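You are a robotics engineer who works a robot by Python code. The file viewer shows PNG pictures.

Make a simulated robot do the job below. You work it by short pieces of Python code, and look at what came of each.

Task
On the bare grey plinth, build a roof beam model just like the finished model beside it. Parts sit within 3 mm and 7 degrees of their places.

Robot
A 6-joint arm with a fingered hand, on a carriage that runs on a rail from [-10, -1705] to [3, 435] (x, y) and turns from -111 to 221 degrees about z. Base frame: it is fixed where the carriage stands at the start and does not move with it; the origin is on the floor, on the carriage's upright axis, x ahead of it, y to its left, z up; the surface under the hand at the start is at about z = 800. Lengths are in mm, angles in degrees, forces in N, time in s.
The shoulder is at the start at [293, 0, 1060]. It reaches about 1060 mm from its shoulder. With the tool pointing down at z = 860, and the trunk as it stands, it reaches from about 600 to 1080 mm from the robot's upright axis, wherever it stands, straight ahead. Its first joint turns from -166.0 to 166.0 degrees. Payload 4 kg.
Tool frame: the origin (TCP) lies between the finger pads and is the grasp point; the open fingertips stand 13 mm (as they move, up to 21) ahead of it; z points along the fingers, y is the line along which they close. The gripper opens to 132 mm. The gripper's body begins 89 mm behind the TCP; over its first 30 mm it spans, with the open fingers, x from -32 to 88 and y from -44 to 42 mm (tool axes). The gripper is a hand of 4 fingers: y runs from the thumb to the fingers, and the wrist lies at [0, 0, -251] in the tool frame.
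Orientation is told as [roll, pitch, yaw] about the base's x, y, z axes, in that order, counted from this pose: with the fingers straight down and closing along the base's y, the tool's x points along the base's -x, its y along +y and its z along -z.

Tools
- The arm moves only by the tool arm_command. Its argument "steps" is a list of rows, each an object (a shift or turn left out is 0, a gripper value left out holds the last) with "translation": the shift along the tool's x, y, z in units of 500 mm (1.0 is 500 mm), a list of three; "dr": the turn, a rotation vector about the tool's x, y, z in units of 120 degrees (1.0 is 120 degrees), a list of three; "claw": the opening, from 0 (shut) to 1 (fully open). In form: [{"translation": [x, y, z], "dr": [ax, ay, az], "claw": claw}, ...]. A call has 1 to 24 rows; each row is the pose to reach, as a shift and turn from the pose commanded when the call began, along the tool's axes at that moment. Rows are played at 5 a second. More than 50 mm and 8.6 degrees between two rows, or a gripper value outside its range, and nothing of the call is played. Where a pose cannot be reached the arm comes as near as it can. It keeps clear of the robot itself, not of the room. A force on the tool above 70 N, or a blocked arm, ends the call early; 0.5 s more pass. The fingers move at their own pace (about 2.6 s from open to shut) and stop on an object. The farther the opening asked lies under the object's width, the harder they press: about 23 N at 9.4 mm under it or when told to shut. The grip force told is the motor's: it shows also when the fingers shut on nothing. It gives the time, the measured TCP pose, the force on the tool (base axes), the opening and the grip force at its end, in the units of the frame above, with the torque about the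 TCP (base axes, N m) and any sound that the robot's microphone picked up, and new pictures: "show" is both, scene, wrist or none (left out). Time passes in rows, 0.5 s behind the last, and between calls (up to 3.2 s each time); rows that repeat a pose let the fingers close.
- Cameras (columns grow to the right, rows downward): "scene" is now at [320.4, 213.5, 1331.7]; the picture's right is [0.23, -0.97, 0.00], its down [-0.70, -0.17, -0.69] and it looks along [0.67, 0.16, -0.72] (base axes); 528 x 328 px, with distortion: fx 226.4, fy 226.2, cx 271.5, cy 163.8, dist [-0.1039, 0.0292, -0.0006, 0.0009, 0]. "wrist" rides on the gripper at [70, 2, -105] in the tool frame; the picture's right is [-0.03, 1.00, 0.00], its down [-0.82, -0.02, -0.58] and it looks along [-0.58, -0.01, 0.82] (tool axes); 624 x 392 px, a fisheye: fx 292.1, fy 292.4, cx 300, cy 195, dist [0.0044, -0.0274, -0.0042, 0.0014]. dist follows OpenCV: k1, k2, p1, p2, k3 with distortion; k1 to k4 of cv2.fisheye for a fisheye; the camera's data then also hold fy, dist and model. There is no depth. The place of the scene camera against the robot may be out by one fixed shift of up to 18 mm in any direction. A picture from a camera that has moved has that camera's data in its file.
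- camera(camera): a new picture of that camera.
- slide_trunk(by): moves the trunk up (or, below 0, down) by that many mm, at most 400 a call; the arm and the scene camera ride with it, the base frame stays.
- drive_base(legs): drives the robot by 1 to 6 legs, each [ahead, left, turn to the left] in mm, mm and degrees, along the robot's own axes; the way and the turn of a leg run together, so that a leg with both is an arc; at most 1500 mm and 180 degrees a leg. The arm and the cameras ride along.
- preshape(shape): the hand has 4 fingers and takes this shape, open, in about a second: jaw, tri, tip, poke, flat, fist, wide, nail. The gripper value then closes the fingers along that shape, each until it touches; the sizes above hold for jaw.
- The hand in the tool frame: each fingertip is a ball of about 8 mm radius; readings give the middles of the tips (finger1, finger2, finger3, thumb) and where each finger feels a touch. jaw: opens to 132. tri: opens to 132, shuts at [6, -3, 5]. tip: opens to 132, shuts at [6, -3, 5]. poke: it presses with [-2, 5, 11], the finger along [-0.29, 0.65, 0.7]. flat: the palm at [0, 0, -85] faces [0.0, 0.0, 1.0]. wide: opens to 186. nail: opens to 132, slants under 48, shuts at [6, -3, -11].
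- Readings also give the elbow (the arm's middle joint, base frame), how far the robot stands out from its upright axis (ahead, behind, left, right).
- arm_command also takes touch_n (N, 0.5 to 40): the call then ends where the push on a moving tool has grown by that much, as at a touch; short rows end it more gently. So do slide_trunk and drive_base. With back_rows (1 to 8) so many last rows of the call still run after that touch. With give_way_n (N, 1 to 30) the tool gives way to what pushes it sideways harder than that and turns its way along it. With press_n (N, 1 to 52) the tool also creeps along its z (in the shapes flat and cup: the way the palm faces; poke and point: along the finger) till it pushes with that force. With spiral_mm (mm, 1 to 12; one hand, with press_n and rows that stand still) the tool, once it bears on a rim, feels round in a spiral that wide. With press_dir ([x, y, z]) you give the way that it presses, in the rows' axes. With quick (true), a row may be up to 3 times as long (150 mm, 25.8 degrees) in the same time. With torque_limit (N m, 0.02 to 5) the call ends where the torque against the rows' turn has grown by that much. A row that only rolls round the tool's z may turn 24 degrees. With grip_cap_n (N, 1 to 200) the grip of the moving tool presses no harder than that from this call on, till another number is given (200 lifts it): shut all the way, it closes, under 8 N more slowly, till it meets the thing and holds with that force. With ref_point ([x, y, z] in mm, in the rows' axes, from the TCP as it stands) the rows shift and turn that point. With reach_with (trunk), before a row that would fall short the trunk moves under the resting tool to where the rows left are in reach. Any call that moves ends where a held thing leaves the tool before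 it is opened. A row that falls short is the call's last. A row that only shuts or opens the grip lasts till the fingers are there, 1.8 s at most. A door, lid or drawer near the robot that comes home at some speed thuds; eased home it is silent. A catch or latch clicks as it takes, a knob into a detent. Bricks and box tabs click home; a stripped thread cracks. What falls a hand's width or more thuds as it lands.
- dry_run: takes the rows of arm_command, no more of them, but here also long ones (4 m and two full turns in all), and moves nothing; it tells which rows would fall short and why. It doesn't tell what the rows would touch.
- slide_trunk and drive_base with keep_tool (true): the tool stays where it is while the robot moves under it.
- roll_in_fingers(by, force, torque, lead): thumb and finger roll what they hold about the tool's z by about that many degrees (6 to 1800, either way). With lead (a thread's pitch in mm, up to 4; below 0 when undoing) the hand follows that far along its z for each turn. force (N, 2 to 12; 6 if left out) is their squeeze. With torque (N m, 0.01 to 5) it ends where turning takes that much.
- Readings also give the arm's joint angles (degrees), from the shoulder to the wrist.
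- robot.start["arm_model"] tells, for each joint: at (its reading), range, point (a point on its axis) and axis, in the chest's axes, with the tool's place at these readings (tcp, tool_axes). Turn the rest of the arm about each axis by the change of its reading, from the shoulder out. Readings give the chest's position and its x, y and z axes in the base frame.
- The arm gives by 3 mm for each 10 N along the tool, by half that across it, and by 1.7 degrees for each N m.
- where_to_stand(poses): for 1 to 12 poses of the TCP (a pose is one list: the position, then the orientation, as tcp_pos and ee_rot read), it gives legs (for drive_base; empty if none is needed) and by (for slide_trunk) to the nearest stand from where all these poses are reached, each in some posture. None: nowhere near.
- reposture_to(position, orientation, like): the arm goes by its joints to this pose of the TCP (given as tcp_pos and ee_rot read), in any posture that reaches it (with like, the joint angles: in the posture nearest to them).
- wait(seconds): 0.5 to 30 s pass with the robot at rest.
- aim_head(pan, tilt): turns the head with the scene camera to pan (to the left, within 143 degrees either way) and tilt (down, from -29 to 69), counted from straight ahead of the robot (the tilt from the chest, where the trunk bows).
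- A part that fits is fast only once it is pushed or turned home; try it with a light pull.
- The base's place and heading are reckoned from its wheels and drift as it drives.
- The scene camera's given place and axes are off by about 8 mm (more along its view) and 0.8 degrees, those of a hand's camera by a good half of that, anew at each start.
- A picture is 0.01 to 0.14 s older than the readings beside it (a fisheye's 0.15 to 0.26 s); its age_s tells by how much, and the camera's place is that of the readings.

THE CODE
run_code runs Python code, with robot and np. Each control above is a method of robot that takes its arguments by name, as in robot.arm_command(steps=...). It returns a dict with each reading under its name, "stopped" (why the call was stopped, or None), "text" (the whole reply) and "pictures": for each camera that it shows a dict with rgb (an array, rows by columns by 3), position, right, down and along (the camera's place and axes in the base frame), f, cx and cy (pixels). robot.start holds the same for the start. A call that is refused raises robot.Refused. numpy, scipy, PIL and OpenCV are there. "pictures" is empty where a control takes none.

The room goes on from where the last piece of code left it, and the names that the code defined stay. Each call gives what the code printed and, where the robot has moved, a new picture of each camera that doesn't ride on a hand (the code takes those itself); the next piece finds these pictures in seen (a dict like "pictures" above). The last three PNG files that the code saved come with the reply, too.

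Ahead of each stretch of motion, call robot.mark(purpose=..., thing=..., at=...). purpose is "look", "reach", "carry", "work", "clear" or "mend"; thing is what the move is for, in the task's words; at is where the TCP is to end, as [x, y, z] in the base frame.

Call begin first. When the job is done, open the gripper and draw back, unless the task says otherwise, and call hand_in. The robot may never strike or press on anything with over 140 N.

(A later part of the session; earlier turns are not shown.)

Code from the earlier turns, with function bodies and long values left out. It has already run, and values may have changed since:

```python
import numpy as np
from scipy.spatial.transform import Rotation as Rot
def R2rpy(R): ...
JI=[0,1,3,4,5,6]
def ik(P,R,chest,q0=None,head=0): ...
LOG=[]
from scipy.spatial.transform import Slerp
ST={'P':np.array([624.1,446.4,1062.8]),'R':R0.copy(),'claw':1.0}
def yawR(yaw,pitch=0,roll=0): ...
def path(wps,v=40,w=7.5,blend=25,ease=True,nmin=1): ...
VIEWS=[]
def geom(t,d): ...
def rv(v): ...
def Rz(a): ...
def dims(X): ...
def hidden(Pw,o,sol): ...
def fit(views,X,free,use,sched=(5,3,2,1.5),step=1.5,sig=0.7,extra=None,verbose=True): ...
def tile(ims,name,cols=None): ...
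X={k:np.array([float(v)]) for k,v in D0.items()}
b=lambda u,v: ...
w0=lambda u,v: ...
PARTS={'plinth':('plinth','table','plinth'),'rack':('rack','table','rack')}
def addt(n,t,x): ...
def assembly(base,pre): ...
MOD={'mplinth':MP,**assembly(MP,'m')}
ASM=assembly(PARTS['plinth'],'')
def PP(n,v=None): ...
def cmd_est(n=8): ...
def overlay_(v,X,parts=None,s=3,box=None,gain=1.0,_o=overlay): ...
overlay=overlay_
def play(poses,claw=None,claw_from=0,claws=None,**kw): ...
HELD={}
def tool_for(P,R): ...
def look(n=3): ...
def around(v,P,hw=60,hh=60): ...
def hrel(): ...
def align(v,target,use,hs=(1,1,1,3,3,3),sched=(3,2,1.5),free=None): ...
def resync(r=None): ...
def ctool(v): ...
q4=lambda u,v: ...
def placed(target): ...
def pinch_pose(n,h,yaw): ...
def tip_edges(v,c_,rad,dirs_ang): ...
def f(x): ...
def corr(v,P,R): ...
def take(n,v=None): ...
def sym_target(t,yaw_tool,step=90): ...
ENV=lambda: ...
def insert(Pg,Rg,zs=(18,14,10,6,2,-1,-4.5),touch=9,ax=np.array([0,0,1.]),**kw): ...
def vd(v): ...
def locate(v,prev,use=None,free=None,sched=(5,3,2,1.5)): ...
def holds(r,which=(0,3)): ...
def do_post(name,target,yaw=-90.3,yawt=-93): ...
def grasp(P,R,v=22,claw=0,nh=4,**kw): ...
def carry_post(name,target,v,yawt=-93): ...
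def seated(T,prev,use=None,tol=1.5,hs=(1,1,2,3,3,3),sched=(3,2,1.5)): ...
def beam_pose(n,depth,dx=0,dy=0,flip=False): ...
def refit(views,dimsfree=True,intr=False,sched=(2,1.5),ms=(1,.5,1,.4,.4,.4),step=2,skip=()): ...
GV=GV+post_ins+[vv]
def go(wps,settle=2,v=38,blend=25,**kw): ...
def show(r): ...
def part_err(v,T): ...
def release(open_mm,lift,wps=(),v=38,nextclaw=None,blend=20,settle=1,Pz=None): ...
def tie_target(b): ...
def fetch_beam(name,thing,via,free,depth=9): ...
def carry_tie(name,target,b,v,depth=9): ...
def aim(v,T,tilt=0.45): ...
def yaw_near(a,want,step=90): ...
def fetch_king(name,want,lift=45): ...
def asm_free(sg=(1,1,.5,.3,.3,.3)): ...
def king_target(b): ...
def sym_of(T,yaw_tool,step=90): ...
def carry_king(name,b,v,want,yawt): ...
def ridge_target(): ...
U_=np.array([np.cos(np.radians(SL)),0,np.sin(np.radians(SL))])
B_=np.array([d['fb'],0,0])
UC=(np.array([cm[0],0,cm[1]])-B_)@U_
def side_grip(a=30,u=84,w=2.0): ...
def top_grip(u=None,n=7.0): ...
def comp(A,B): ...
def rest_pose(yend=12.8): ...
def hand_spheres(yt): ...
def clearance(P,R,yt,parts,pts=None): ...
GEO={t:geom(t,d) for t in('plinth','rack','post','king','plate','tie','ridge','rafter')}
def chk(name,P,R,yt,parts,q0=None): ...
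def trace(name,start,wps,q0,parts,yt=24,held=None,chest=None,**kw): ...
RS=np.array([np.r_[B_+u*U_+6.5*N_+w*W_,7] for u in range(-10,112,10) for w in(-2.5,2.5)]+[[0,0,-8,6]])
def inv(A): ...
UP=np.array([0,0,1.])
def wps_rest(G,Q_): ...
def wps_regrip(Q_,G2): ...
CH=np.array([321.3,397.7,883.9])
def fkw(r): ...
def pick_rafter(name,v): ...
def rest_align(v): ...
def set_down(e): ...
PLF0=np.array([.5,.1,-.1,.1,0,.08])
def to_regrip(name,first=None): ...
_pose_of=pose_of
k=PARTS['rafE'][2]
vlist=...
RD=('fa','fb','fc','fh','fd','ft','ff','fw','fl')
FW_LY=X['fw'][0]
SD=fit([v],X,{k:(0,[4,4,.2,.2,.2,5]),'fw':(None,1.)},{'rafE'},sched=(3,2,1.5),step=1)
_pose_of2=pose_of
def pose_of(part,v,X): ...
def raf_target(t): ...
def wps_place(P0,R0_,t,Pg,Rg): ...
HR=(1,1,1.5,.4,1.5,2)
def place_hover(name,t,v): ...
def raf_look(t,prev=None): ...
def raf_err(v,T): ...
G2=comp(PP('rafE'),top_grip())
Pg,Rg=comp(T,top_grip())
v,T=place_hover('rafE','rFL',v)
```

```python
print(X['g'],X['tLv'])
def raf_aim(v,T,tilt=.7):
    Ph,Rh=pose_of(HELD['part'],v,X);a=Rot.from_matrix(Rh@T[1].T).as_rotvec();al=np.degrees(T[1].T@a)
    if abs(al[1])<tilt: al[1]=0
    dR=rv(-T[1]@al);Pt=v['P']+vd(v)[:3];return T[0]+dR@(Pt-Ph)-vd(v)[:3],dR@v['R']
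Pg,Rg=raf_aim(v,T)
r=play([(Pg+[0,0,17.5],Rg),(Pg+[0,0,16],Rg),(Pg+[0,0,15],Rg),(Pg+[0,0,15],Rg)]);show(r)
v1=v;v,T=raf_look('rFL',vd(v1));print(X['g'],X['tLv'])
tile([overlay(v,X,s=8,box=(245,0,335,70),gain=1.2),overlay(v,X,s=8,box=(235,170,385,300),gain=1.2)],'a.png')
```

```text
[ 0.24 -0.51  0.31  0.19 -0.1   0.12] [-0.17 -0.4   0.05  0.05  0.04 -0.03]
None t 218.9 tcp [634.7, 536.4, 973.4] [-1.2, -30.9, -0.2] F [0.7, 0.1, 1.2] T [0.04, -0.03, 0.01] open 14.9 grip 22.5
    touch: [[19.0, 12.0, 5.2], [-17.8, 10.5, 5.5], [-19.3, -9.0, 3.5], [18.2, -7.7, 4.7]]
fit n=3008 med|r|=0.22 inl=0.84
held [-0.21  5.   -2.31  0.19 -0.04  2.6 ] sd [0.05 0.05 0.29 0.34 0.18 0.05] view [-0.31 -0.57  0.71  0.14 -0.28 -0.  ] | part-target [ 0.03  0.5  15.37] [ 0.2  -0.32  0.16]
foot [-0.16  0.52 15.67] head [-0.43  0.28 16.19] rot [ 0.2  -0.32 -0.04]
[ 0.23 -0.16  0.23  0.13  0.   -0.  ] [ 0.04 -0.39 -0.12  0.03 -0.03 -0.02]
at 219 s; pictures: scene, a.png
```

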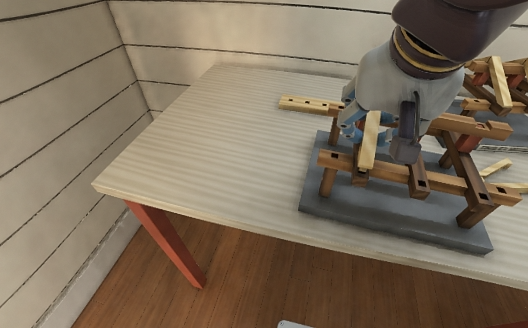

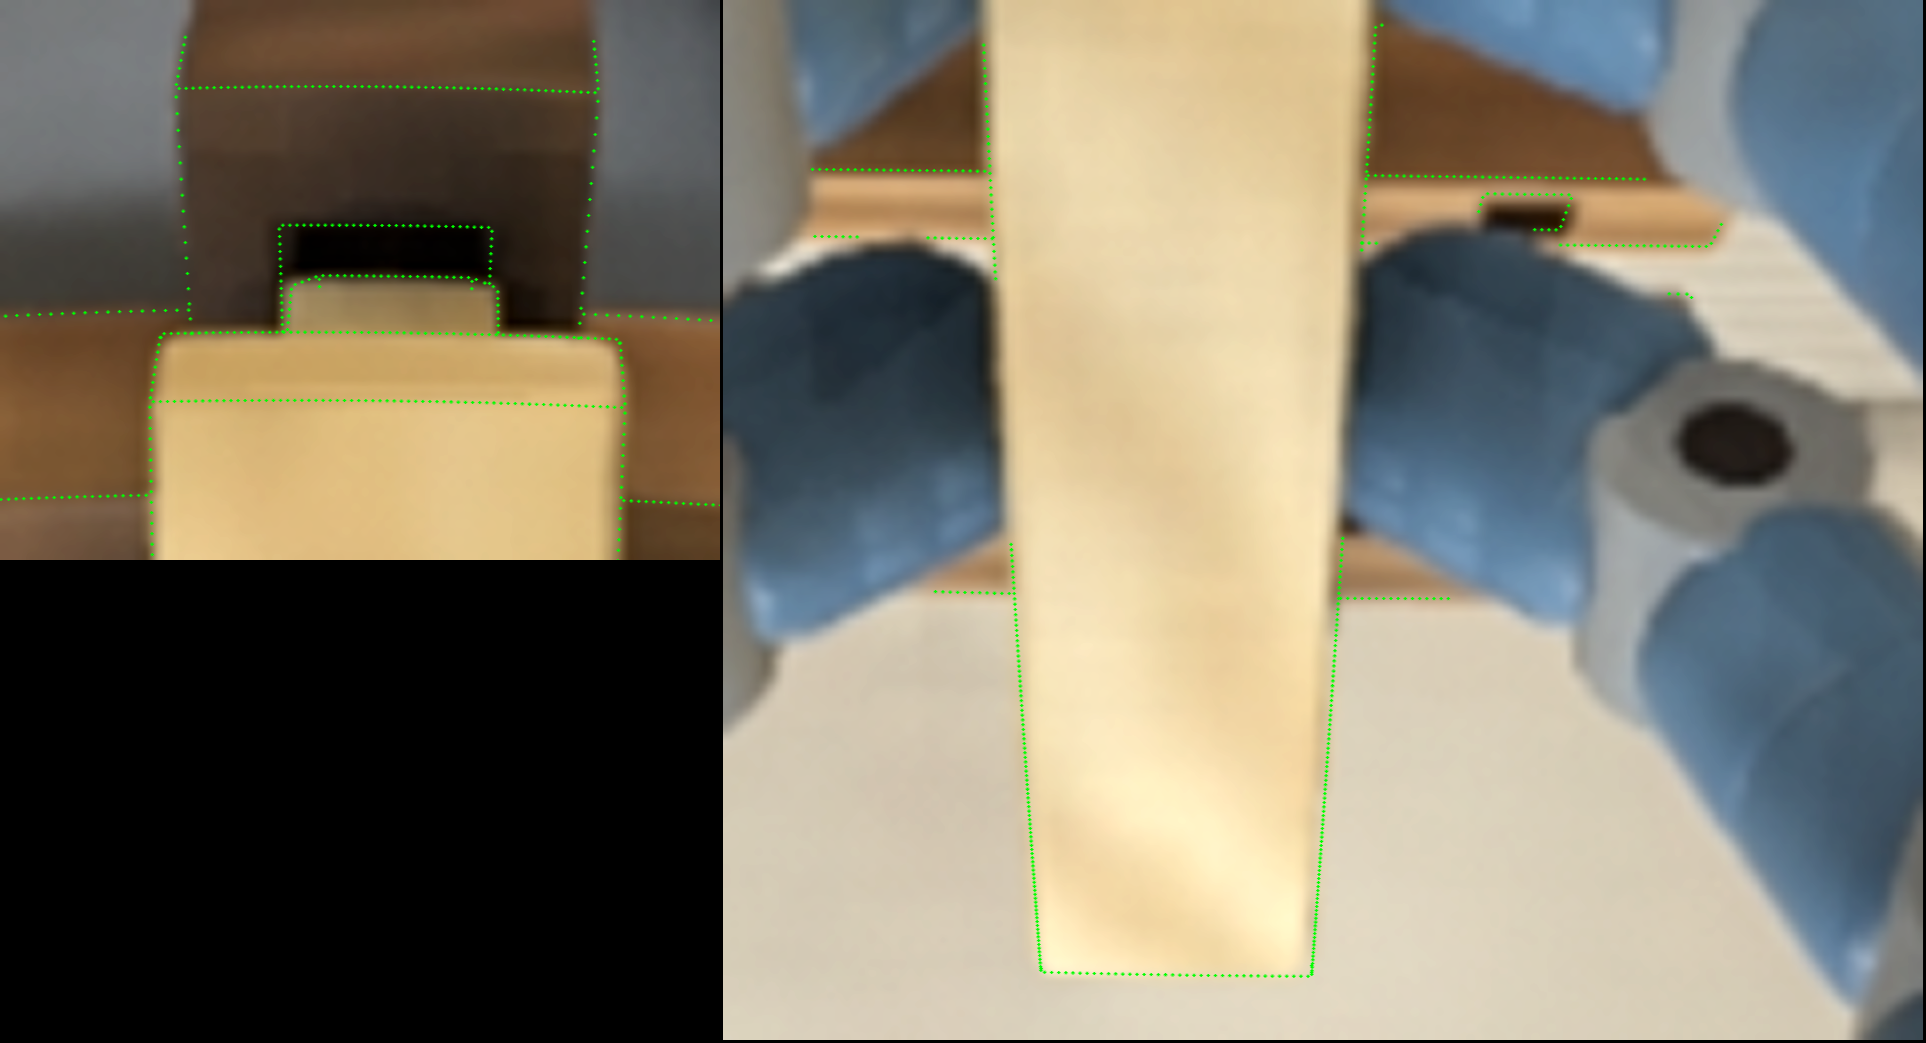

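```python
RZ=(13,10,7,4,1,-2,-5)
def raf_insert(v,T,t,zs=RZ,touch=5,k=.8):
    e1,e2=raf_err(v,T);Pg=ST['P']-np.r_[k*(e1[:2]+e2[:2])/2,e1[2]];r=insert(Pg,ST['R'],zs=zs,touch=touch)
    v2,T2=raf_look(t,vd(v));return v2,T2,Pg
v,T,Pg=raf_insert(v,T,'rFL')
tile([overlay(v,X,s=2,gain=1.)],'a.png')
```

```text
foot [-0.16  0.52 15.67] head [-0.43  0.28 16.19] rot [ 0.2  -0.32 -0.04]
stopped in row 7: the force on the tool changed by as much a t 220.9 tcp [636.6, 537.1, 957.8] [-1.1, -30.8, -0.2] F [1.2, 0.0, 1.6] T [-0.02, 0.06, 0.01] open 15.2 grip 22.8
    touch: [[18.8, 11.4, 5.4], [-18.6, 10.8, 5.1], [-19.0, -8.7, 3.6], [18.0, -7.8, 4.4]]
  stop: cmd [0.34 0.45 0.35] joints [-0.63  0.81  1.72] tcp [1.07 1.12 0.69]
fit n=2823 med|r|=0.21 inl=0.83
held [-0.31  4.83 -2.97  0.22  0.58  2.67] sd [0.06 0.06 0.3  0.39 0.18 0.04] view [ 0.03  0.11  0.64  0.21 -0.22  0.01] | part-target [0.13 0.75 0.95] [ 0.3   0.36 -0.11]
foot [-0.23  0.25  1.09] head [ 0.07 -0.06  0.44] rot [ 0.3   0.36 -0.04]
at 221 s; pictures: scene, a.png
```

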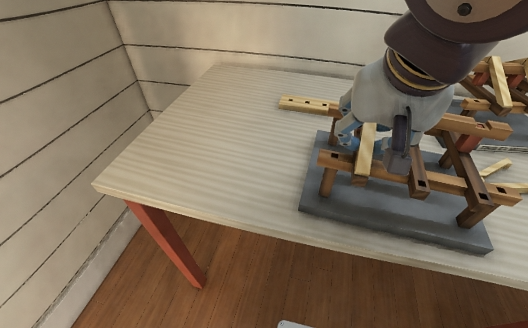

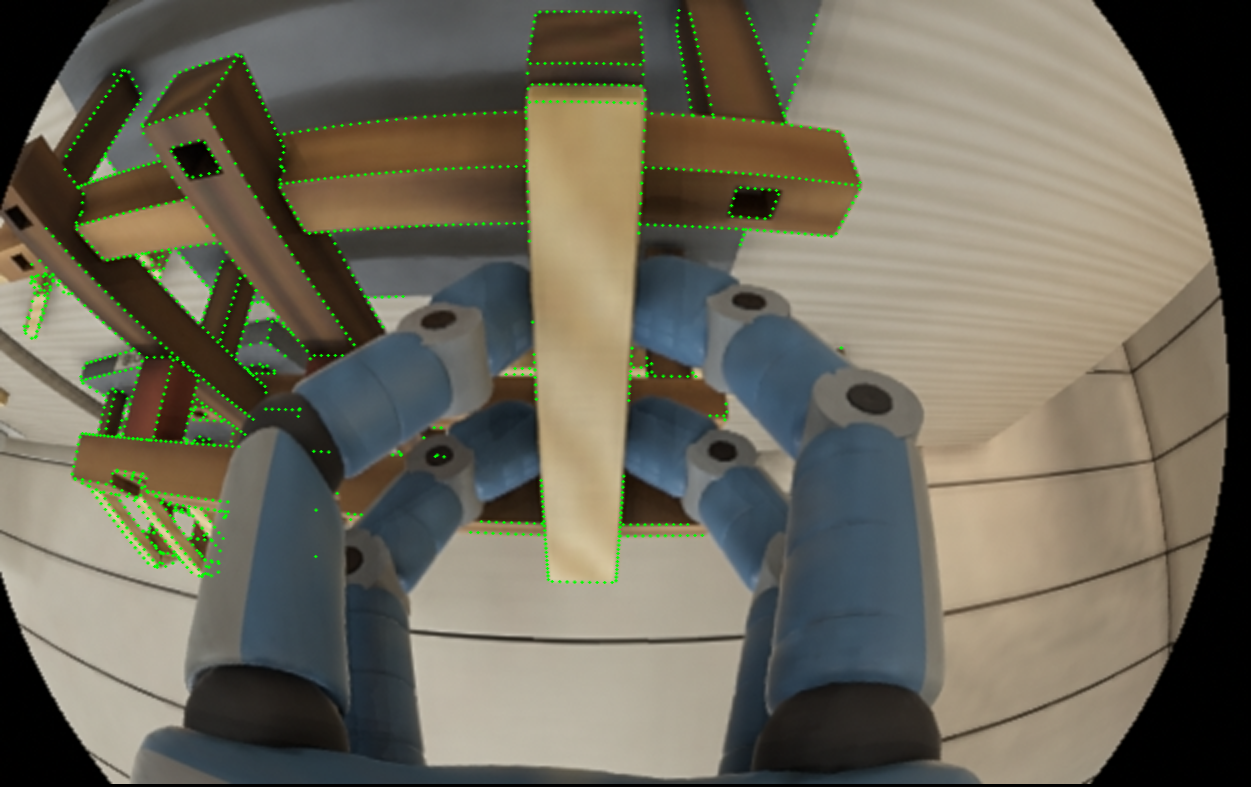

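```python
placed('rFL')
def slerp(A,B,s): return Slerp([0,1],Rot.from_matrix([A,B]))(s).as_matrix()
def obst(skip=None): return {n:p_ for n,p_ in {**PARTS,**MOD}.items() if n!=skip}
def trace(name,start,wps,parts,yt=24,held=None,skip0=2,**kw):
    sv=dict(ST);ST['P'],ST['R']=np.array(start[0],float),start[1];ps=path(wps,**kw);ST.update(sv)
    q=np.array(TQ[0] if TQ else LOG[-1]['joint angles'],float);Q=[];cl=[];ch=[];al=[start]+ps
    for i,(P,R) in enumerate(al):
        q,e,m=ik(P,R,CH,q);Q.append(np.r_[q[JI],e,m])
        for P_,R_ in ([(P,R)]+([((P+al[i+1][0])/2,slerp(R,al[i+1][1],.5))] if i+1<len(al) else [])):
            if i>=skip0:
                cl.append(clearance(np.array(P_,float),R_,yt,parts))
                if held is not None and i<len(al)-3: ch.append(clearance(*comp((np.array(P_,float),R_),held),0,parts,RS))
    Q=np.array(Q);print(name,'rows',len(ps),'q',Q[-1,:6].round(),'min|q6| %.0f'%np.abs(Q[:,4]).min(),'step %.0f'%np.abs(np.diff(Q[:,:6],axis=0)).max(),'margin %.0f'%Q[:,7].min(),'hand',min(cl),'held',min(ch) if ch else '')
    return ps,min(cl)[0],(min(ch)[0] if ch else 99),Q[:,7].min(),q
TQ=[]
def play_long(ps,claws=None):
    claws=claws or [None]*len(ps)
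    if len(ps)>24:
        n=len(ps)-24 if len(ps)<=29 else 24;n=max(n,3) if n<24 else min(24,len(ps)-6)
        r=play(ps[:n],claws=claws[:n]);assert not r['stopped'];ps=ps[n:];claws=claws[n:]
    r=play(ps,claws=claws);show(r);assert not r['stopped'];return r
def fetch_rafter(name,execute=True):
    G=comp(PP(name),side_grip());P0,R0_=ST['P'].copy(),ST['R'];back=P0-35*R0_[:,2]
    wp=[(back,R0_),(np.r_[back[0],back[1]-30,1022],slerp(R0_,G[1],.15)),(np.r_[(back[0]+G[0][0])/2,255,1015],slerp(R0_,G[1],.7)),(np.r_[G[0][:2]+[-5,10],925],G[1]),(G[0]+40*UP,G[1])]
    ps,c1,c2,m,q=trace('fetch',(P0,R0_),wp,obst(),25,v=44,w=7.8,blend=22);assert c1>6 and m>3
    if not execute: return
    robot.mark(purpose='reach',thing='rafter',at=G[0].tolist())
    ps=[(P0,R0_)]*2+ps+[ps[-1]]*2;cl=[34/132]*6+[30/132]*(len(ps)-6);play_long(ps,cl)
    v=look();locate(v,np.zeros(6),sched=(4,3,2));SD=fit([v],X,{name:(None,[1,1,1])},{name},sched=(3,2,1.5));print(X[name]);return v
v=fetch_rafter('rafB')
tile([overlay(v,X,s=2,gain=1.)],'a.png')
```

```text
fetch rows 15 q [ 20.   9. 122. -41.  39.  -4.] min|q6| 39 step 8 margin 10 hand (16.2, 'g') held 
None t 225.9 tcp [743.4, 132.7, 865.6] [0.3, -30.0, -75.8] F [-0.7, 0.3, -0.5] T [-0.07, 0.02, 0.0] open 30.3 grip 0.0
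    mean force: [0.03, -0.12, 0.06]
fit n=1897 med|r|=0.33 inl=0.75
view [-0.93 -0.11 -0.51  0.06 -0.1  -0.02]
fit n=247 med|r|=0.41 inl=0.77
[ 716.78  234.54 -106.69]
at 226 s; pictures: scene, a.png
```

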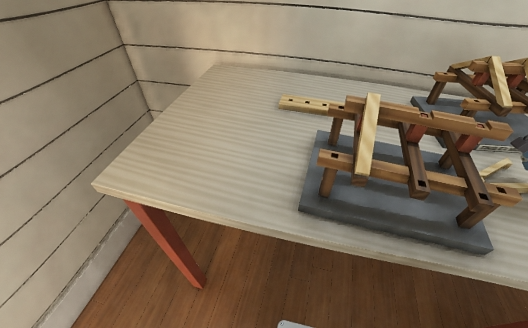

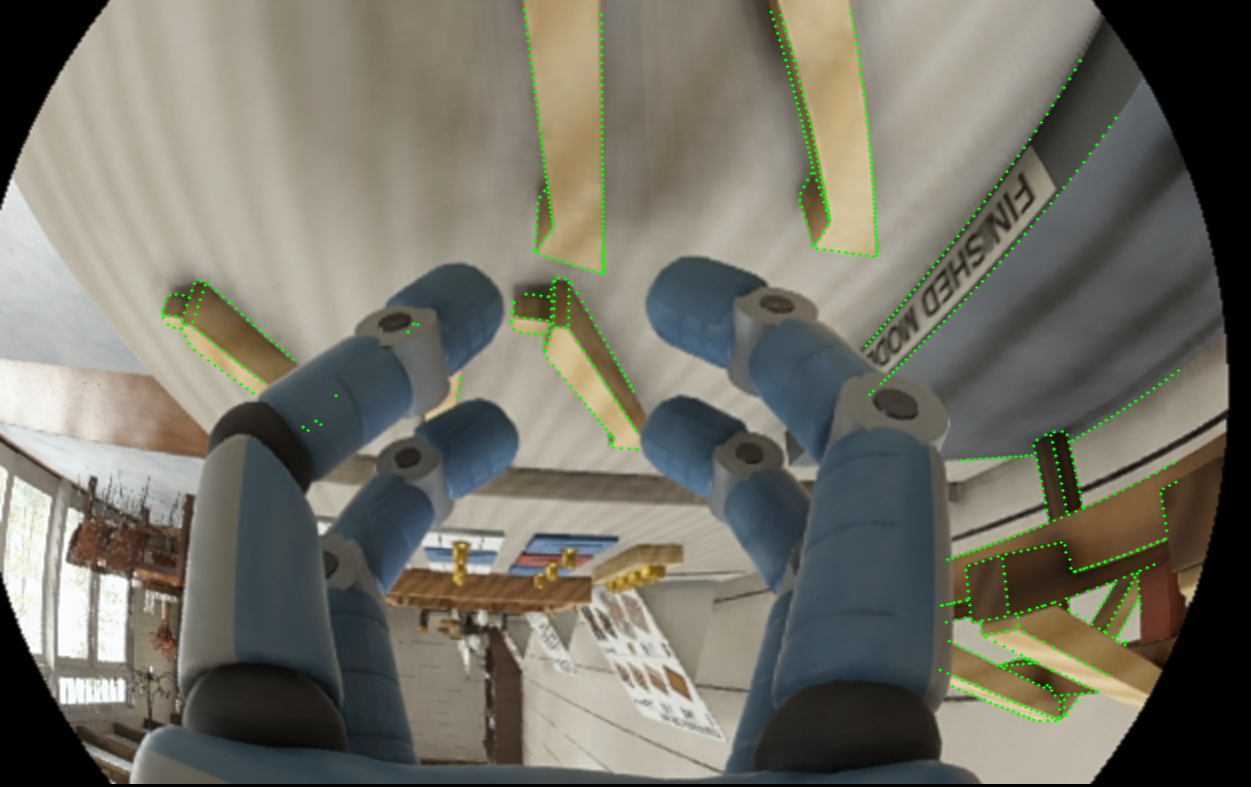

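```python
def pick_rafter(name,v):
    vd(v)[:]*=.6;G=corr(v,*comp(PP(name),side_grip()))
    Q_=comp(rest_pose(),side_grip());TQ[:]=[ik(*G,CH,LOG[-1]['joint angles'])[0]]
    ps,c1,c2,m,q=trace('to rest',G,wps_rest(G,Q_),obst(name),12,inv(side_grip()),blend=18);TQ.clear();assert min(c1,c2)>5 and m>3 and q[4]>0
    r=grasp(*G,v=18,nh=3);assert holds(r);take(name,v);vd(v)[:]/=.6;X[HELD['k']][:]=[-1,1,-.5,0,0,0]
    robot.mark(purpose='carry',thing='rafter',at=Q_[0].tolist())
    r=play_long(ps+[ps[-1]]);assert holds(r)
    v=look();h0=X[HELD['k']].copy()
    for s_ in((5,3),(2,1.5)): fit([v],X,{HELD['k']:(h0,[1.5,1.5,1.5,2,3,2]),'v'+v['tag']:(0,[1,1,1,.2,.2,.2])},ENV()|{'held'},sched=s_)
    T=rest_pose();Ph,Rh=pose_of(HELD['part'],v,X);c=B_+UC*U_;e=Ph+Rh@c-T[0]-T[1]@c;a=np.degrees(Rot.from_matrix(Rh@T[1].T).as_rotvec());print('held',X[HELD['k']],'view',vd(v),'belly centre err',e,a)
    tile([overlay(v,X,s=3,box=(130,0,400,260),gain=1.2)],'a.png');return v,e,a
v,e,a=pick_rafter('rafB',v)
```

```text
to rest rows 19 q [  58.   21.  137.   67.   99. -160.] min|q6| 29 step 20 margin 10 hand (7.8, 'plF') held (25.8, 'rafA')
None t 229.0 tcp [745.4, 132.8, 824.3] [0.3, -30.0, -75.8] F [-0.3, 0.1, -0.9] T [-0.02, 0.0, -0.03] open 4.3 grip 23.0
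    mean force: [0.02, 0.05, 0.0]
    touch: [[18.0, 10.9, 4.6], -, -, [19.7, -3.6, 4.1]]
None t 233.2 tcp [655.7, 298.7, 931.0] [90.3, -0.2, -33.0] F [-0.2, -0.1, -0.7] T [0.01, 0.0, 0.05] open 4.2 grip 23.1
    touch: [[18.2, 10.0, 4.0], -, -, [19.9, -3.3, 4.3]]
fit n=2065 med|r|=0.29 inl=0.74
fit n=2065 med|r|=0.25 inl=0.78
held [ 0.99  1.    5.22 -0.32 -2.14 -1.34] view [ 0.04 -0.48  1.35  0.4  -0.49 -0.19] belly centre err [ 2.1   2.47 11.41] [-0.05 -1.78 -2.34]
at 233 s; pictures: scene, a.png
```

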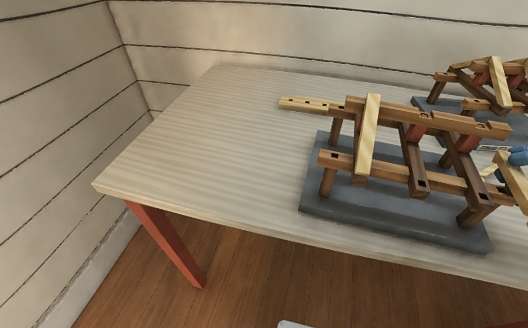

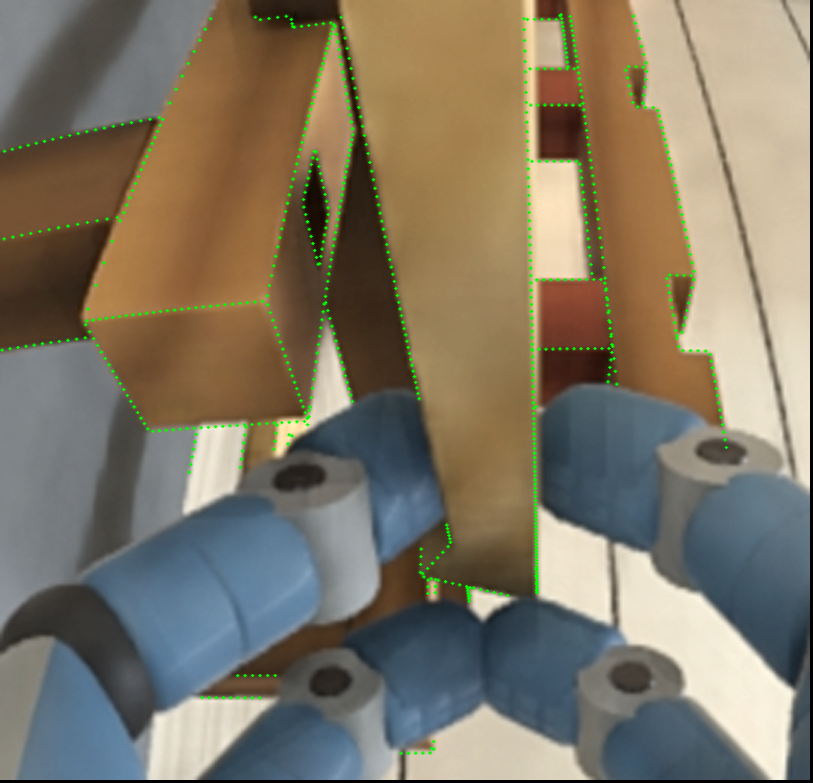

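```python
def set_down(e):
    Pg=ST['P']-e;r=play([(Pg+[0,0,z],ST['R']) for z in (e[2]*.6,e[2]*.3,.7,-.6)],touch_n=2.0);show(r)
    if r['stopped']:
        Pe=resync(r)[0];print(Pe-Pg);ST['P']=np.r_[Pg[:2],Pe[2]];assert Pe[2]-Pg[2]<2.5
    return r
r=set_down(np.array([0,.5,11.4]))
v=to_regrip('rafB',first=True)
tile([overlay(v,X,s=2,gain=1.)],'a.png')
```

```text
stopped in row 4: the force on the tool changed by as much a t 234.9 tcp [654.7, 297.8, 918.8] [90.0, -0.1, -33.1] F [0.1, 0.4, 1.3] T [0.02, 0.02, 0.05] open 3.9 grip 23.2
    touch: [[19.0, 11.6, 5.0], -, -, [18.7, -2.9, 3.5]]
[0.61 0.04 0.02]
None t 240.3 tcp [607.9, 317.1, 961.2] [-0.1, -0.3, -3.2] F [-0.1, 0.1, 0.5] T [0.0, 0.01, 0.0] open 35.0 grip 0.0
    mean force: [0.31, -0.17, -0.6]
fit n=3522 med|r|=0.28 inl=0.81
view [ 0.77 -1.09 -0.29 -0.15 -0.33 -0.01]
fit n=327 med|r|=0.17 inl=0.90
fit n=327 med|r|=0.17 inl=0.90
rest [-0.32  0.07  0.1   0.07  0.11 -1.15] [0.12 0.1  0.3  0.44 0.25 0.04]
at 240 s; pictures: scene, a.png
```

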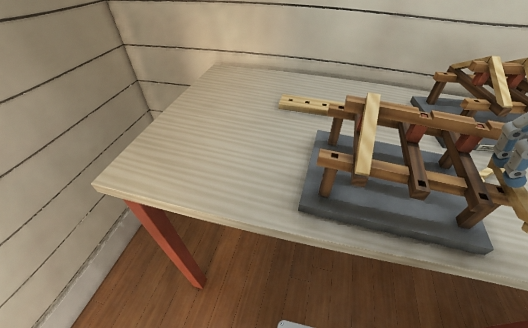

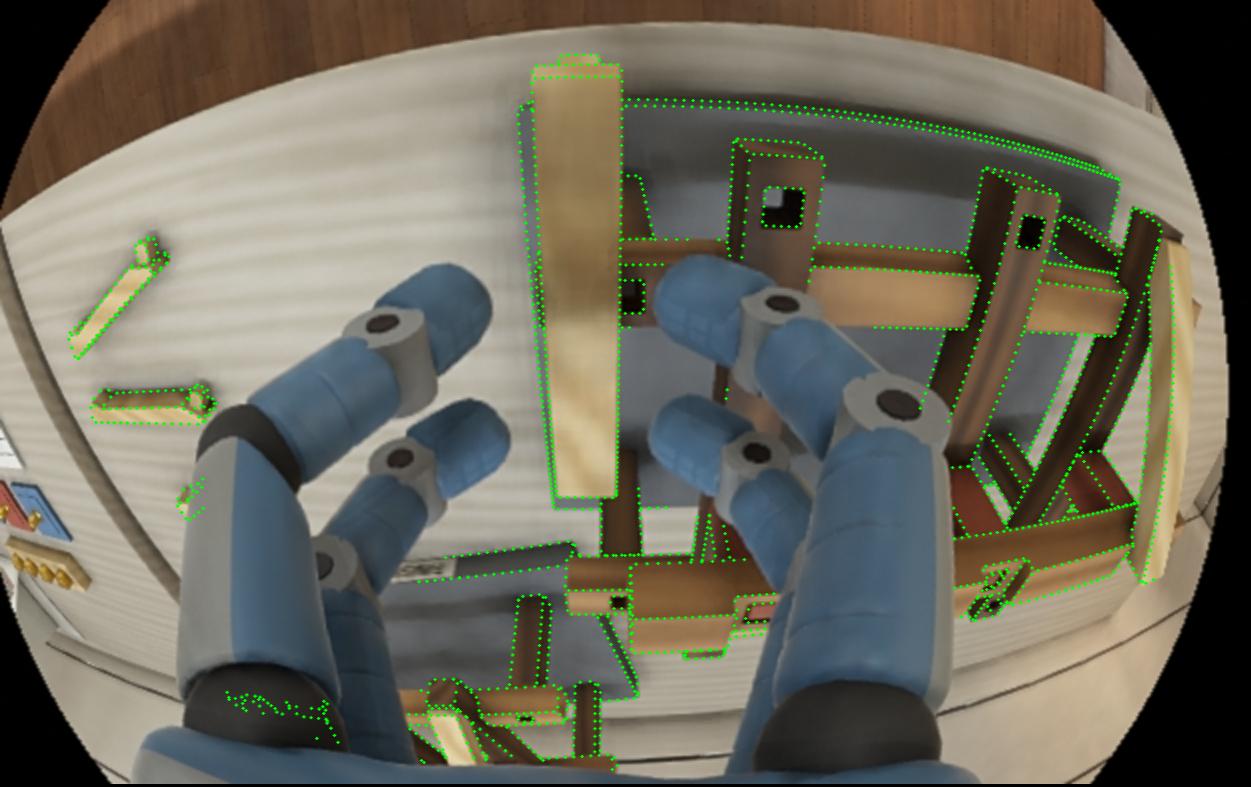

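```python
def wps_place(P0,R0_,t,Pg,Rg):
    zc=Pg[2]+60
    if t[1]=='F': return [(P0+[0,0,25],R0_),(np.r_[P0[:2]+[5,0],zc-10],slerp(R0_,Rg,.85)),(np.r_[Pg[:2]+[-3,0],zc],Rg),(Pg+[0,0,16],Rg)]
    return [(P0+[0,0,30],R0_),(np.r_[P0[:2]+[5,-5],zc],yawR(-30)),(np.r_[(P0[:2]+Pg[:2])/2,zc+35],yawR(-95,-10)),(np.r_[Pg[:2],zc+5],Rg),(Pg+[0,0,16],Rg)]
def place_hover(name,t,v):
    vd(v)[:]*=.7;r=grasp(*corr(v,*comp(PP(name),top_grip(n=7.3))),v=16,nh=4);assert holds(r,(0,1,2,3))
    take(name,v);vd(v)[:]/=.7;X[HELD['k']][:]=[0,.5,-1,0,0,0]
    w_=look(2);vd(w_)[:]=vd(v)
    for s_ in((8,5,3),(2,1.5)): fit([w_],X,{HELD['k']:(None,[1,2,1,.4,1.5,3])},{'held'},sched=s_)
    print('held',X[HELD['k']])
    T=raf_target(t);Pg,Rg=tool_for(*T);P0,R0_=ST['P'].copy(),ST['R']
    ps,c1,c2,m,q=trace('place',(P0,R0_),wps_place(P0,R0_,t,Pg,Rg),obst(),15,hrel(),v=42,w=7.8,blend=16);assert min(c1,c2)>7 and m>3
    robot.mark(purpose='carry',thing='rafter',at=Pg.tolist())
    r=play_long(ps+[ps[-1]]*2)
    v,T=raf_look(t);tile([overlay(v,X,s=2,gain=1.)],'a.png');return v,T
v,T=place_hover('rafB','rFM',v)
```

```text
None t 243.0 tcp [606.1, 318.1, 927.1] [0.2, 0.3, -4.0] F [-0.8, -0.4, -0.1] T [0.02, 0.01, 0.02] open 18.6 grip 23.0
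    mean force: [-0.2, -0.21, 0.31]
    touch: [[18.2, 9.2, 4.3], [-18.8, 9.3, 3.8], [-17.5, -10.7, 4.2], [18.9, -10.3, 4.3]]
fit n=303 med|r|=0.28 inl=0.70
fit n=302 med|r|=0.28 inl=0.74
held [ 0.02  0.02 -1.02 -0.21 -0.38  0.03]
place rows 10 q [-19. -30. 138. -16.  44. -60.] min|q6| 44 step 16 margin 9 hand (22.1, 'g') held (2.9, 'g')
Traceback (most recent call last):
  File "code81", line 17, in <module>
    v,T=place_hover('rafB','rFM',v)
        ~~~~~~~~~~~^^^^^^^^^^^^^^^^
  File "code81", line 13, in place_hover
    ps,c1,c2,m,q=trace('place',(P0,R0_),wps_place(P0,R0_,t,Pg,Rg),obst(),15,hrel(),v=42,w=7.8,blend=16);assert min(c1,c2)>7 and m>3
                                                                                                               ^^^^^^^^^^^^^^^^^^^^
AssertionError
at 243 s; pictures: scene
```

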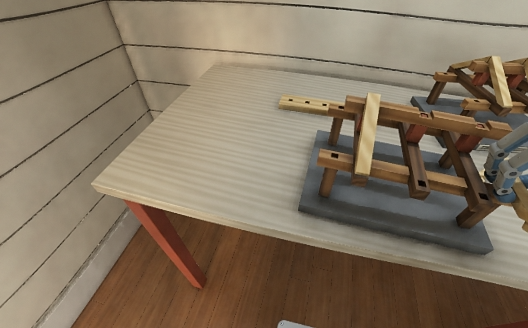

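```python
def wps_place(P0,R0_,t,Pg,Rg):
    zc=Pg[2]+60
    if t[1]=='F': return [(P0+[-6,0,18],R0_),(P0+[-12,0,50],slerp(R0_,Rg,.4)),(np.r_[P0[:2]+[0,8],zc-5],slerp(R0_,Rg,.8)),(np.r_[Pg[:2]+[-3,0],zc],Rg),(Pg+[0,0,16],Rg)]
    return [(P0+[-6,0,20],R0_),(P0+[-12,-6,55],yawR(-20)),(np.r_[P0[:2]+[5,-5],zc+8],yawR(-45)),(np.r_[(P0[:2]+Pg[:2])/2,zc+35],yawR(-105,-12)),(np.r_[Pg[:2],zc+5],Rg),(Pg+[0,0,16],Rg)]
def carry_rafter(t):
    T=raf_target(t);Pg,Rg=tool_for(*T);P0,R0_=ST['P'].copy(),ST['R']
    ps,c1,c2,m,q=trace('place',(P0,R0_),wps_place(P0,R0_,t,Pg,Rg),obst(),15,hrel(),v=42,w=7.8,blend=14);assert min(c1,c2)>7 and m>3
    robot.mark(purpose='carry',thing='rafter',at=Pg.tolist())
    r=play_long(ps+[ps[-1]]*2)
    v,T=raf_look(t);tile([overlay(v,X,s=2,gain=1.)],'a.png');return v,T
def regrip(name,v):
    vd(v)[:]*=.7;r=grasp(*corr(v,*comp(PP(name),top_grip(n=7.3))),v=16,nh=4);assert holds(r,(0,1,2,3))
    take(name,v);vd(v)[:]/=.7;X[HELD['k']][:]=[0,.5,-1,0,0,0]
    w_=look(2);vd(w_)[:]=vd(v)
    for s_ in((8,5,3),(2,1.5)): fit([w_],X,{HELD['k']:(None,[1,2,1,.4,1.5,3])},{'held'},sched=s_)
    print('held',X[HELD['k']])
for t in('rBL','rBM','rBR','rFR'):
    Pg,Rg=tool_for(*raf_target(t));trace(t,(ST['P'],ST['R']),wps_place(ST['P'],ST['R'],t,Pg,Rg),{k:p_ for k,p_ in {**obst(),**{n:ASM[n] for n in('rFM','rBL','rBM','rBR')}}.items() if k!=t},15,hrel(),v=42,w=7.8,blend=14)
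v,T=carry_rafter('rFM')
```

```text
rBL rows 27 q [-13.  23.  84.   8. 103. 106.] min|q6| 65 step 12 margin 6 hand (19.3, 'rFM') held (16.1, 'g')
rBM rows 27 q [ -4.  20.  88.   4. 102.  98.] min|q6| 65 step 11 margin 6 hand (18.7, 'rFM') held (16.1, 'g')
rBR rows 27 q [  5.  20.  89.  -1. 102.  89.] min|q6| 65 step 10 margin 6 hand (22.4, 'g') held (16.1, 'g')
rFR rows 8 q [  7. -32. 139.   2.  43. -95.] min|q6| 43 step 11 margin 8 hand (22.1, 'g') held (9.2, 'g')
place rows 10 q [-19. -30. 138. -16.  44. -60.] min|q6| 44 step 15 margin 9 hand (22.1, 'g') held (9.3, 'g')
None t 245.5 tcp [630.6, 452.1, 973.4] [-0.2, -30.4, -2.5] F [-0.5, 0.7, -0.1] T [-0.02, -0.01, -0.01] open 18.2 grip 22.8
    mean force: [0.3, 0.31, -0.46]
    touch: [[17.5, 9.0, 4.6], [-17.9, 8.5, 3.5], [-18.3, -11.3, 4.5], [19.1, -10.8, 4.0]]
fit n=3090 med|r|=0.26 inl=0.74
held [ 0.12 -0.1  -0.02 -0.17  0.23  0.18] sd [0.05 0.07 0.33 0.35 0.24 0.05] view [ 0.11  0.06 -0.3   0.16 -0.19 -0.05] | part-target [ 0.64  0.06 14.64] [ 0.24  0.42 -0.2 ]
fit n=3008 med|r|=0.22 inl=0.82
held [ 0.09 -0.19  0.36 -0.12  0.98  0.18] sd [0.06 0.08 0.38 0.36 0.3  0.05] view [ 0.14  0.1  -0.27  0.16 -0.18 -0.07] | part-target [ 0.88  0.01 14.36] [ 0.22  1.18 -0.25]
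foot [ 0.83 -0.56 14.15] head [ 1.87  0.21 12.1 ] rot [0.23 1.18 0.56]
at 246 s; pictures: scene, a.png
```

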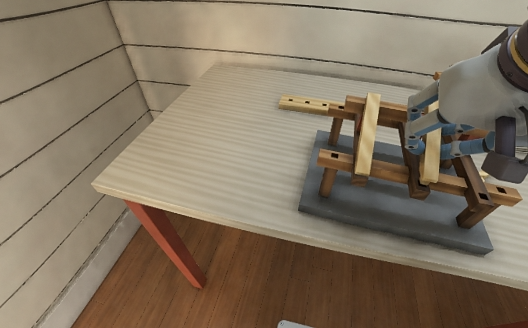

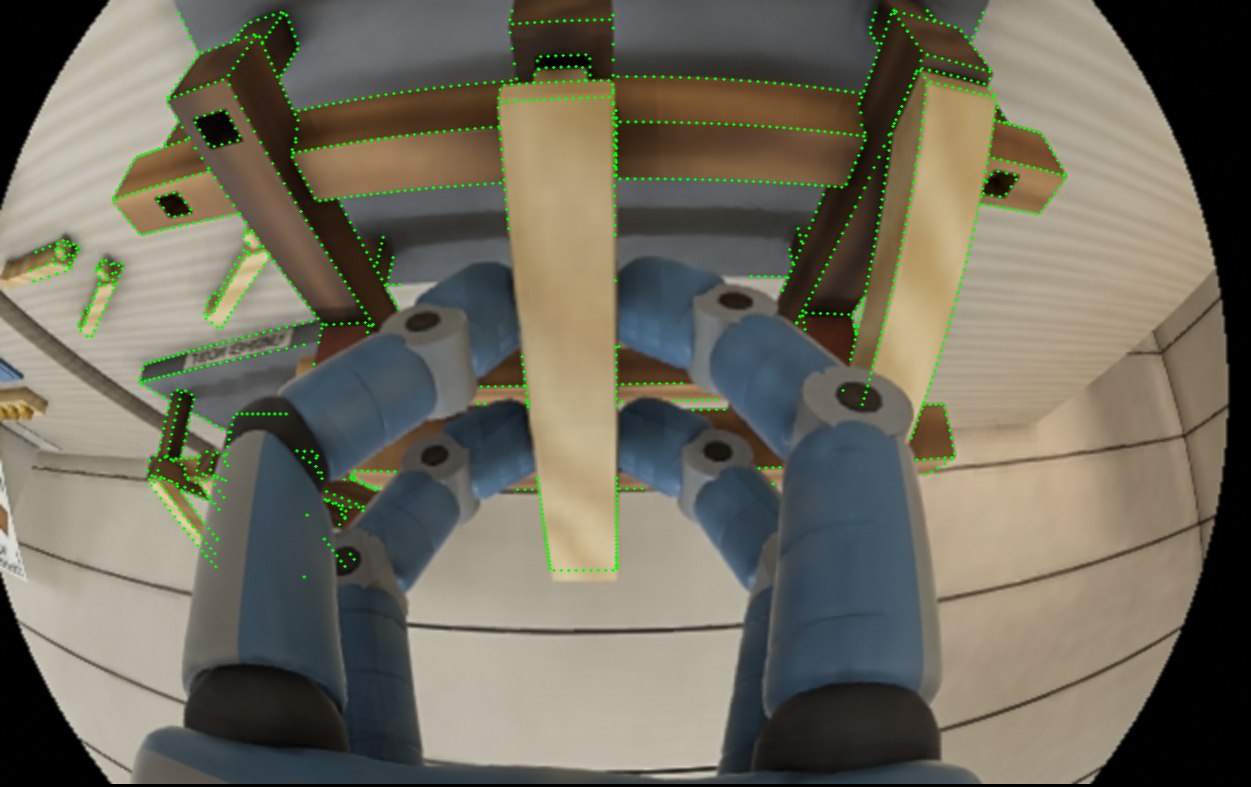

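```python
def raf_refit(v,t,h0):
    X[HELD['k']][:]=h0;T=raf_target(t);fr={PARTS[n][2]:(0,[1,1,.5,.3,.3,.3]) for n in('g','t'+t[2])}
    align(v,T,ENV(),hs=HR,sched=(3,2,1.5),free=fr);T=raf_target(t);raf_err(v,T);print(X['g'],X[PARTS['t'+t[2]][2]])
    tile([overlay(v,X,s=7,box=(240,0,330,70),gain=1.2),overlay(v,X,s=7,box=(245,225,335,305),gain=1.1)],'a.png');return T
T=raf_refit(v,'rFM',[0,0,-2,0,-.3,.1])
```

```text
fit n=3016 med|r|=0.22 inl=0.82
held [ 0.13 -0.14 -0.07  0.03  1.09  0.22] sd [0.06 0.08 0.37 0.36 0.31 0.05] view [ 0.15  0.11 -0.27  0.15 -0.18 -0.07] | part-target [ 0.58 -0.48 14.5 ] [0.13 1.29 0.45]
foot [ 0.57 -0.48 14.51] head [ 1.72  0.63 12.28] rot [0.13 1.29 0.71]
[-1.12 -1.16  0.84  0.11  0.12 -0.12] [ 0.05 -0.17 -0.08  0.03 -0.04 -0.  ]
at 246 s; pictures: a.png
```

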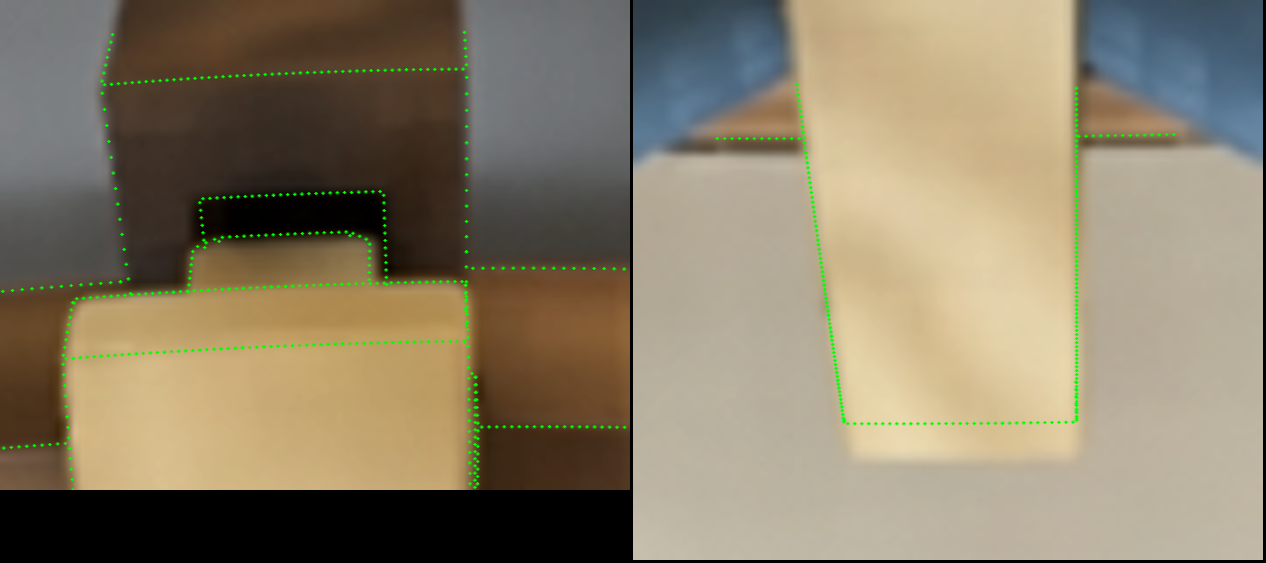

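```python
RV=[w_ for w_ in VIEWS if 'g' in w_.get('parts',{}) and 'held' not in w_['parts'] and abs(w_['P'][2]-960)<5]
RV+=[w_ for w_ in VIEWS if 'g' in w_.get('parts',{}) and 'held' in w_['parts'] and w_['P'][1]>400 and w_['P'][2]>965 and abs(R2rpy(w_['R'])[1]+30)<3];print([w_['tag'] for w_ in RV])
X['g'][:]=0
SV=['plF','plB','tR','tM','tL','g','kL','kM','kR','pFR','pFL','pBL','pBR','rFL']
def struct_fit(views):
    fr={PARTS[n][2]:(0,[.7,.7,.5,.25,.25,.25] if n[0] not in 'kr' and n[:2] not in('pF','pB') else [.6,.6,.6,1,1,1]) for n in PARTS if n in ASM}
    fr.update({'v'+w_['tag']:(0,[1,1,1,.2,.2,.2]) for w_ in views})
    SD=fit(views,X,fr,{n for n in PARTS if n in ASM}|{'plinth','rack','mplinth'},sched=(2,1.5,1.5))
    for n in PARTS:
        if n in ASM and n[0] in 'gtr' or n[:2]=='pl' and n!='plinth':print(n,X[PARTS[n][2]],SD[PARTS[n][2]][:3])
struct_fit(RV)
G0=X['g'].copy()
def raf_refit(v,t,h0=None,sched=(3,2,1.5),img=True):
    if h0 is not None:X[HELD['k']][:]=h0
    T=raf_target(t);fr={PARTS['t'+t[2]][2]:(None,[.3,.3,.2,.1,.1,.1]),'fw':(19.7,.5)}
    align(v,T,ENV()-{'rafA','rafC','rafD','rafF'},hs=(1,1,1,.4,.8,2),sched=sched,free=fr);T=raf_target(t);raf_err(v,T);print('fw',X['fw']);X['fw'][0]=19.85
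    if img: tile([overlay(v,X,s=7,box=(240,0,330,70),gain=1.2),overlay(v,X,s=7,box=(245,225,335,305),gain=1.1)],'b.png')
    return T
X['fw'][0]=19.5;T=raf_refit(v,'rFM',[0,0,-2,0,-.2,.1])
```

```text
['w65', 'w71', 'w66', 'w67', 'w73']
fit n=12129 med|r|=0.18 inl=0.91
plB [ 0.27 -0.1  -0.32 -0.07 -0.02  0.02] [0.33 0.13 0.17]
plF [ 0.21  0.24 -0.14 -0.    0.28  0.16] [0.07 0.09 0.1 ]
tR [ 0.5   0.54 -0.41 -0.02 -0.   -0.04] [0.08 0.09 0.09]
tM [ 0.23 -0.03 -0.32 -0.   -0.08  0.01] [0.08 0.1  0.11]
tL [ 0.04  0.23 -0.46  0.05 -0.02  0.04] [0.1  0.14 0.11]
g [0.06 0.02 0.08 0.06 0.17 0.08] [0.12 0.1  0.08]
rFL [ 0.45  0.65 -0.2   1.21  0.35  0.91] [0.16 0.18 0.2 ]
fit n=2784 med|r|=0.21 inl=0.88
held [ 0.24  0.02 -1.84  0.01  0.07  0.19] sd [0.06 0.07 0.4  0.36 0.19 0.05] view [ 0.18  0.54 -0.49  0.04 -0.14 -0.03] | part-target [-0.58 -0.08 16.11] [-0.05  0.32  0.21]
foot [-0.52 -0.22 16.14] head [-0.22  0.31 15.6 ] rot [-0.05  0.32  0.29]
fw [19.5]
at 246 s; pictures: b.png
```

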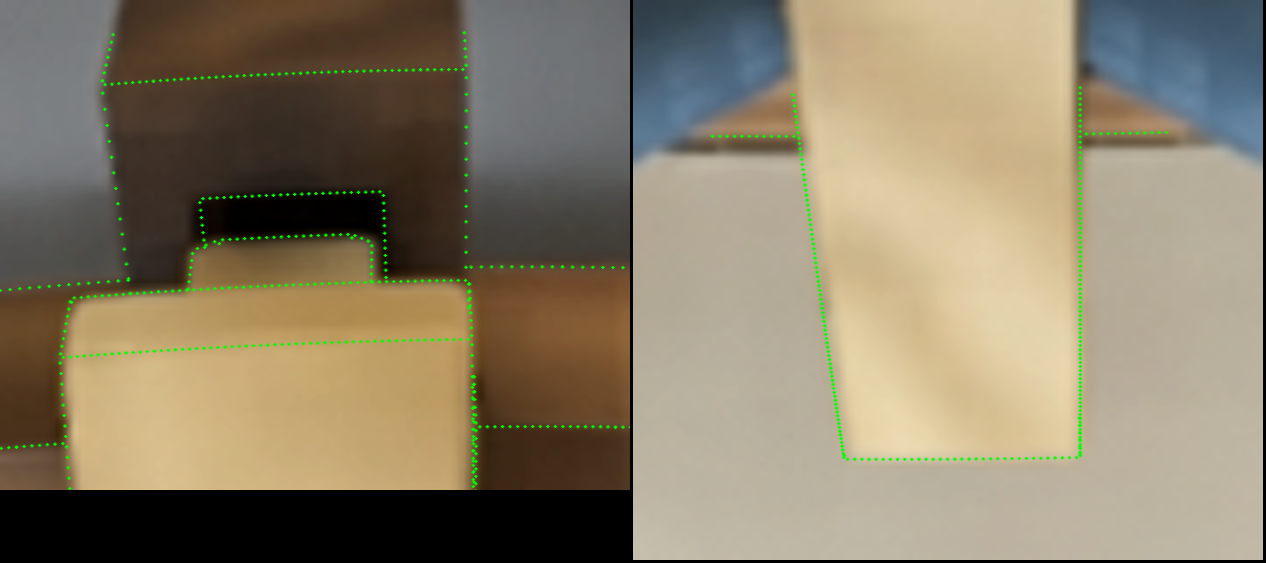

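```python
def raf_insert(v,T,t,zs=RZ,touch=6,k=.8):
    e1,e2=raf_err(v,T);s_=1 if t[1]=='F' else -1;dy=-k*s_*np.degrees((e2[1]-e1[1])/98)
    Pg=ST['P']-np.r_[k*(e1[:2]+e2[:2])/2,e1[2]];Rg=Rz(dy)@ST['R'];zs=[z for z in (14.5,)+tuple(zs) if z<e1[2]]
    r=insert(Pg,Rg,zs=zs,touch=touch)
    v2=look();vd(v2)[:]=vd(v);X['fw'][0]=19.6;T2=raf_refit(v2,t,sched=(4,3,2,1.5));e1,e2=raf_err(v2,T2);return v2,T2,Pg,abs(e1[2])<1.6 and abs(e2[2])<1.6
v,T,Pg,ok=raf_insert(v,T,'rFM');print(ok)
```

```text
foot [-0.52 -0.22 16.14] head [-0.22  0.31 15.6 ] rot [-0.05  0.32  0.29]
stopped in row 8: the force on the tool changed by as much a t 247.8 tcp [631.6, 453.0, 958.7] [-0.2, -30.3, -2.5] F [-0.6, 0.2, 1.8] T [-0.01, 0.03, -0.01] open 18.2 grip 22.4
    touch: [[18.0, 9.4, 4.1], [-18.0, 8.2, 4.0], [-18.4, -11.1, 4.2], [19.0, -11.8, 3.9]]
  stop: cmd [ 0.63 -0.02  0.08] joints [-0.45  0.36  1.14] tcp [0.93 0.24 0.57]
fit n=2844 med|r|=0.20 inl=0.88
held [ 0.16  0.06 -1.99 -0.01  0.13  0.16] sd [0.08 0.09 0.49 0.38 0.23 0.05] view [ 0.26  0.07  0.43  0.07 -0.1   0.21] | part-target [-0.17 -0.65  1.2 ] [-0.01  0.42  0.31]
foot [-0.18 -0.4   1.3 ] head [ 0.19 -0.09  0.58] rot [-0.01  0.42  0.18]
fw [19.54]
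foot [-0.18 -0.4   1.3 ] head [ 0.19 -0.09  0.58] rot [-0.01  0.42  0.18]
True
at 248 s; pictures: scene, b.png
```

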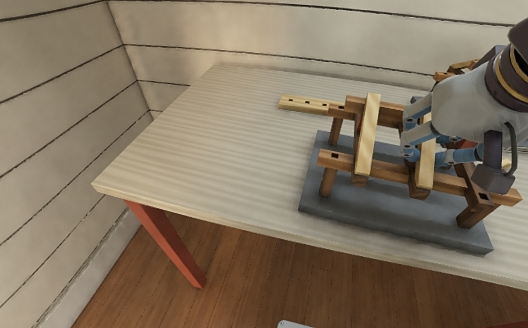

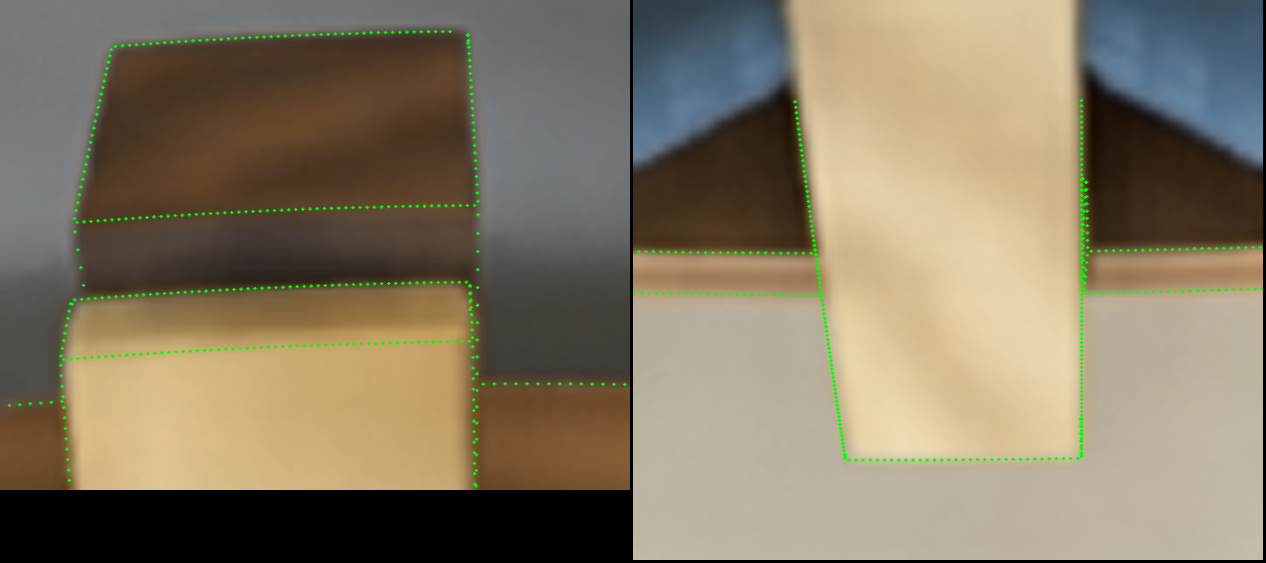

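```python
placed('rFM')
v=fetch_rafter('rafA')
tile([overlay(v,X,s=1.5,gain=1.)],'b.png')
assert np.abs(vd(v)[:3]).max()<2.5
v,e,a=pick_rafter('rafA',v)
```

```text
fetch rows 13 q [ 19.  12. 118. -35.  29. -29.] min|q6| 29 step 8 margin 7 hand (4.5, 'mtL') held 
Traceback (most recent call last):
  File "code86", line 3, in <module>
    v=fetch_rafter('rafA')
  File "code78", line 26, in fetch_rafter
    ps,c1,c2,m,q=trace('fetch',(P0,R0_),wp,obst(),25,v=44,w=7.8,blend=22);assert c1>6 and m>3
                                                                                 ^^^^^^^^^^^^
AssertionError
at 248 s; pictures: none, as the robot has not moved
```

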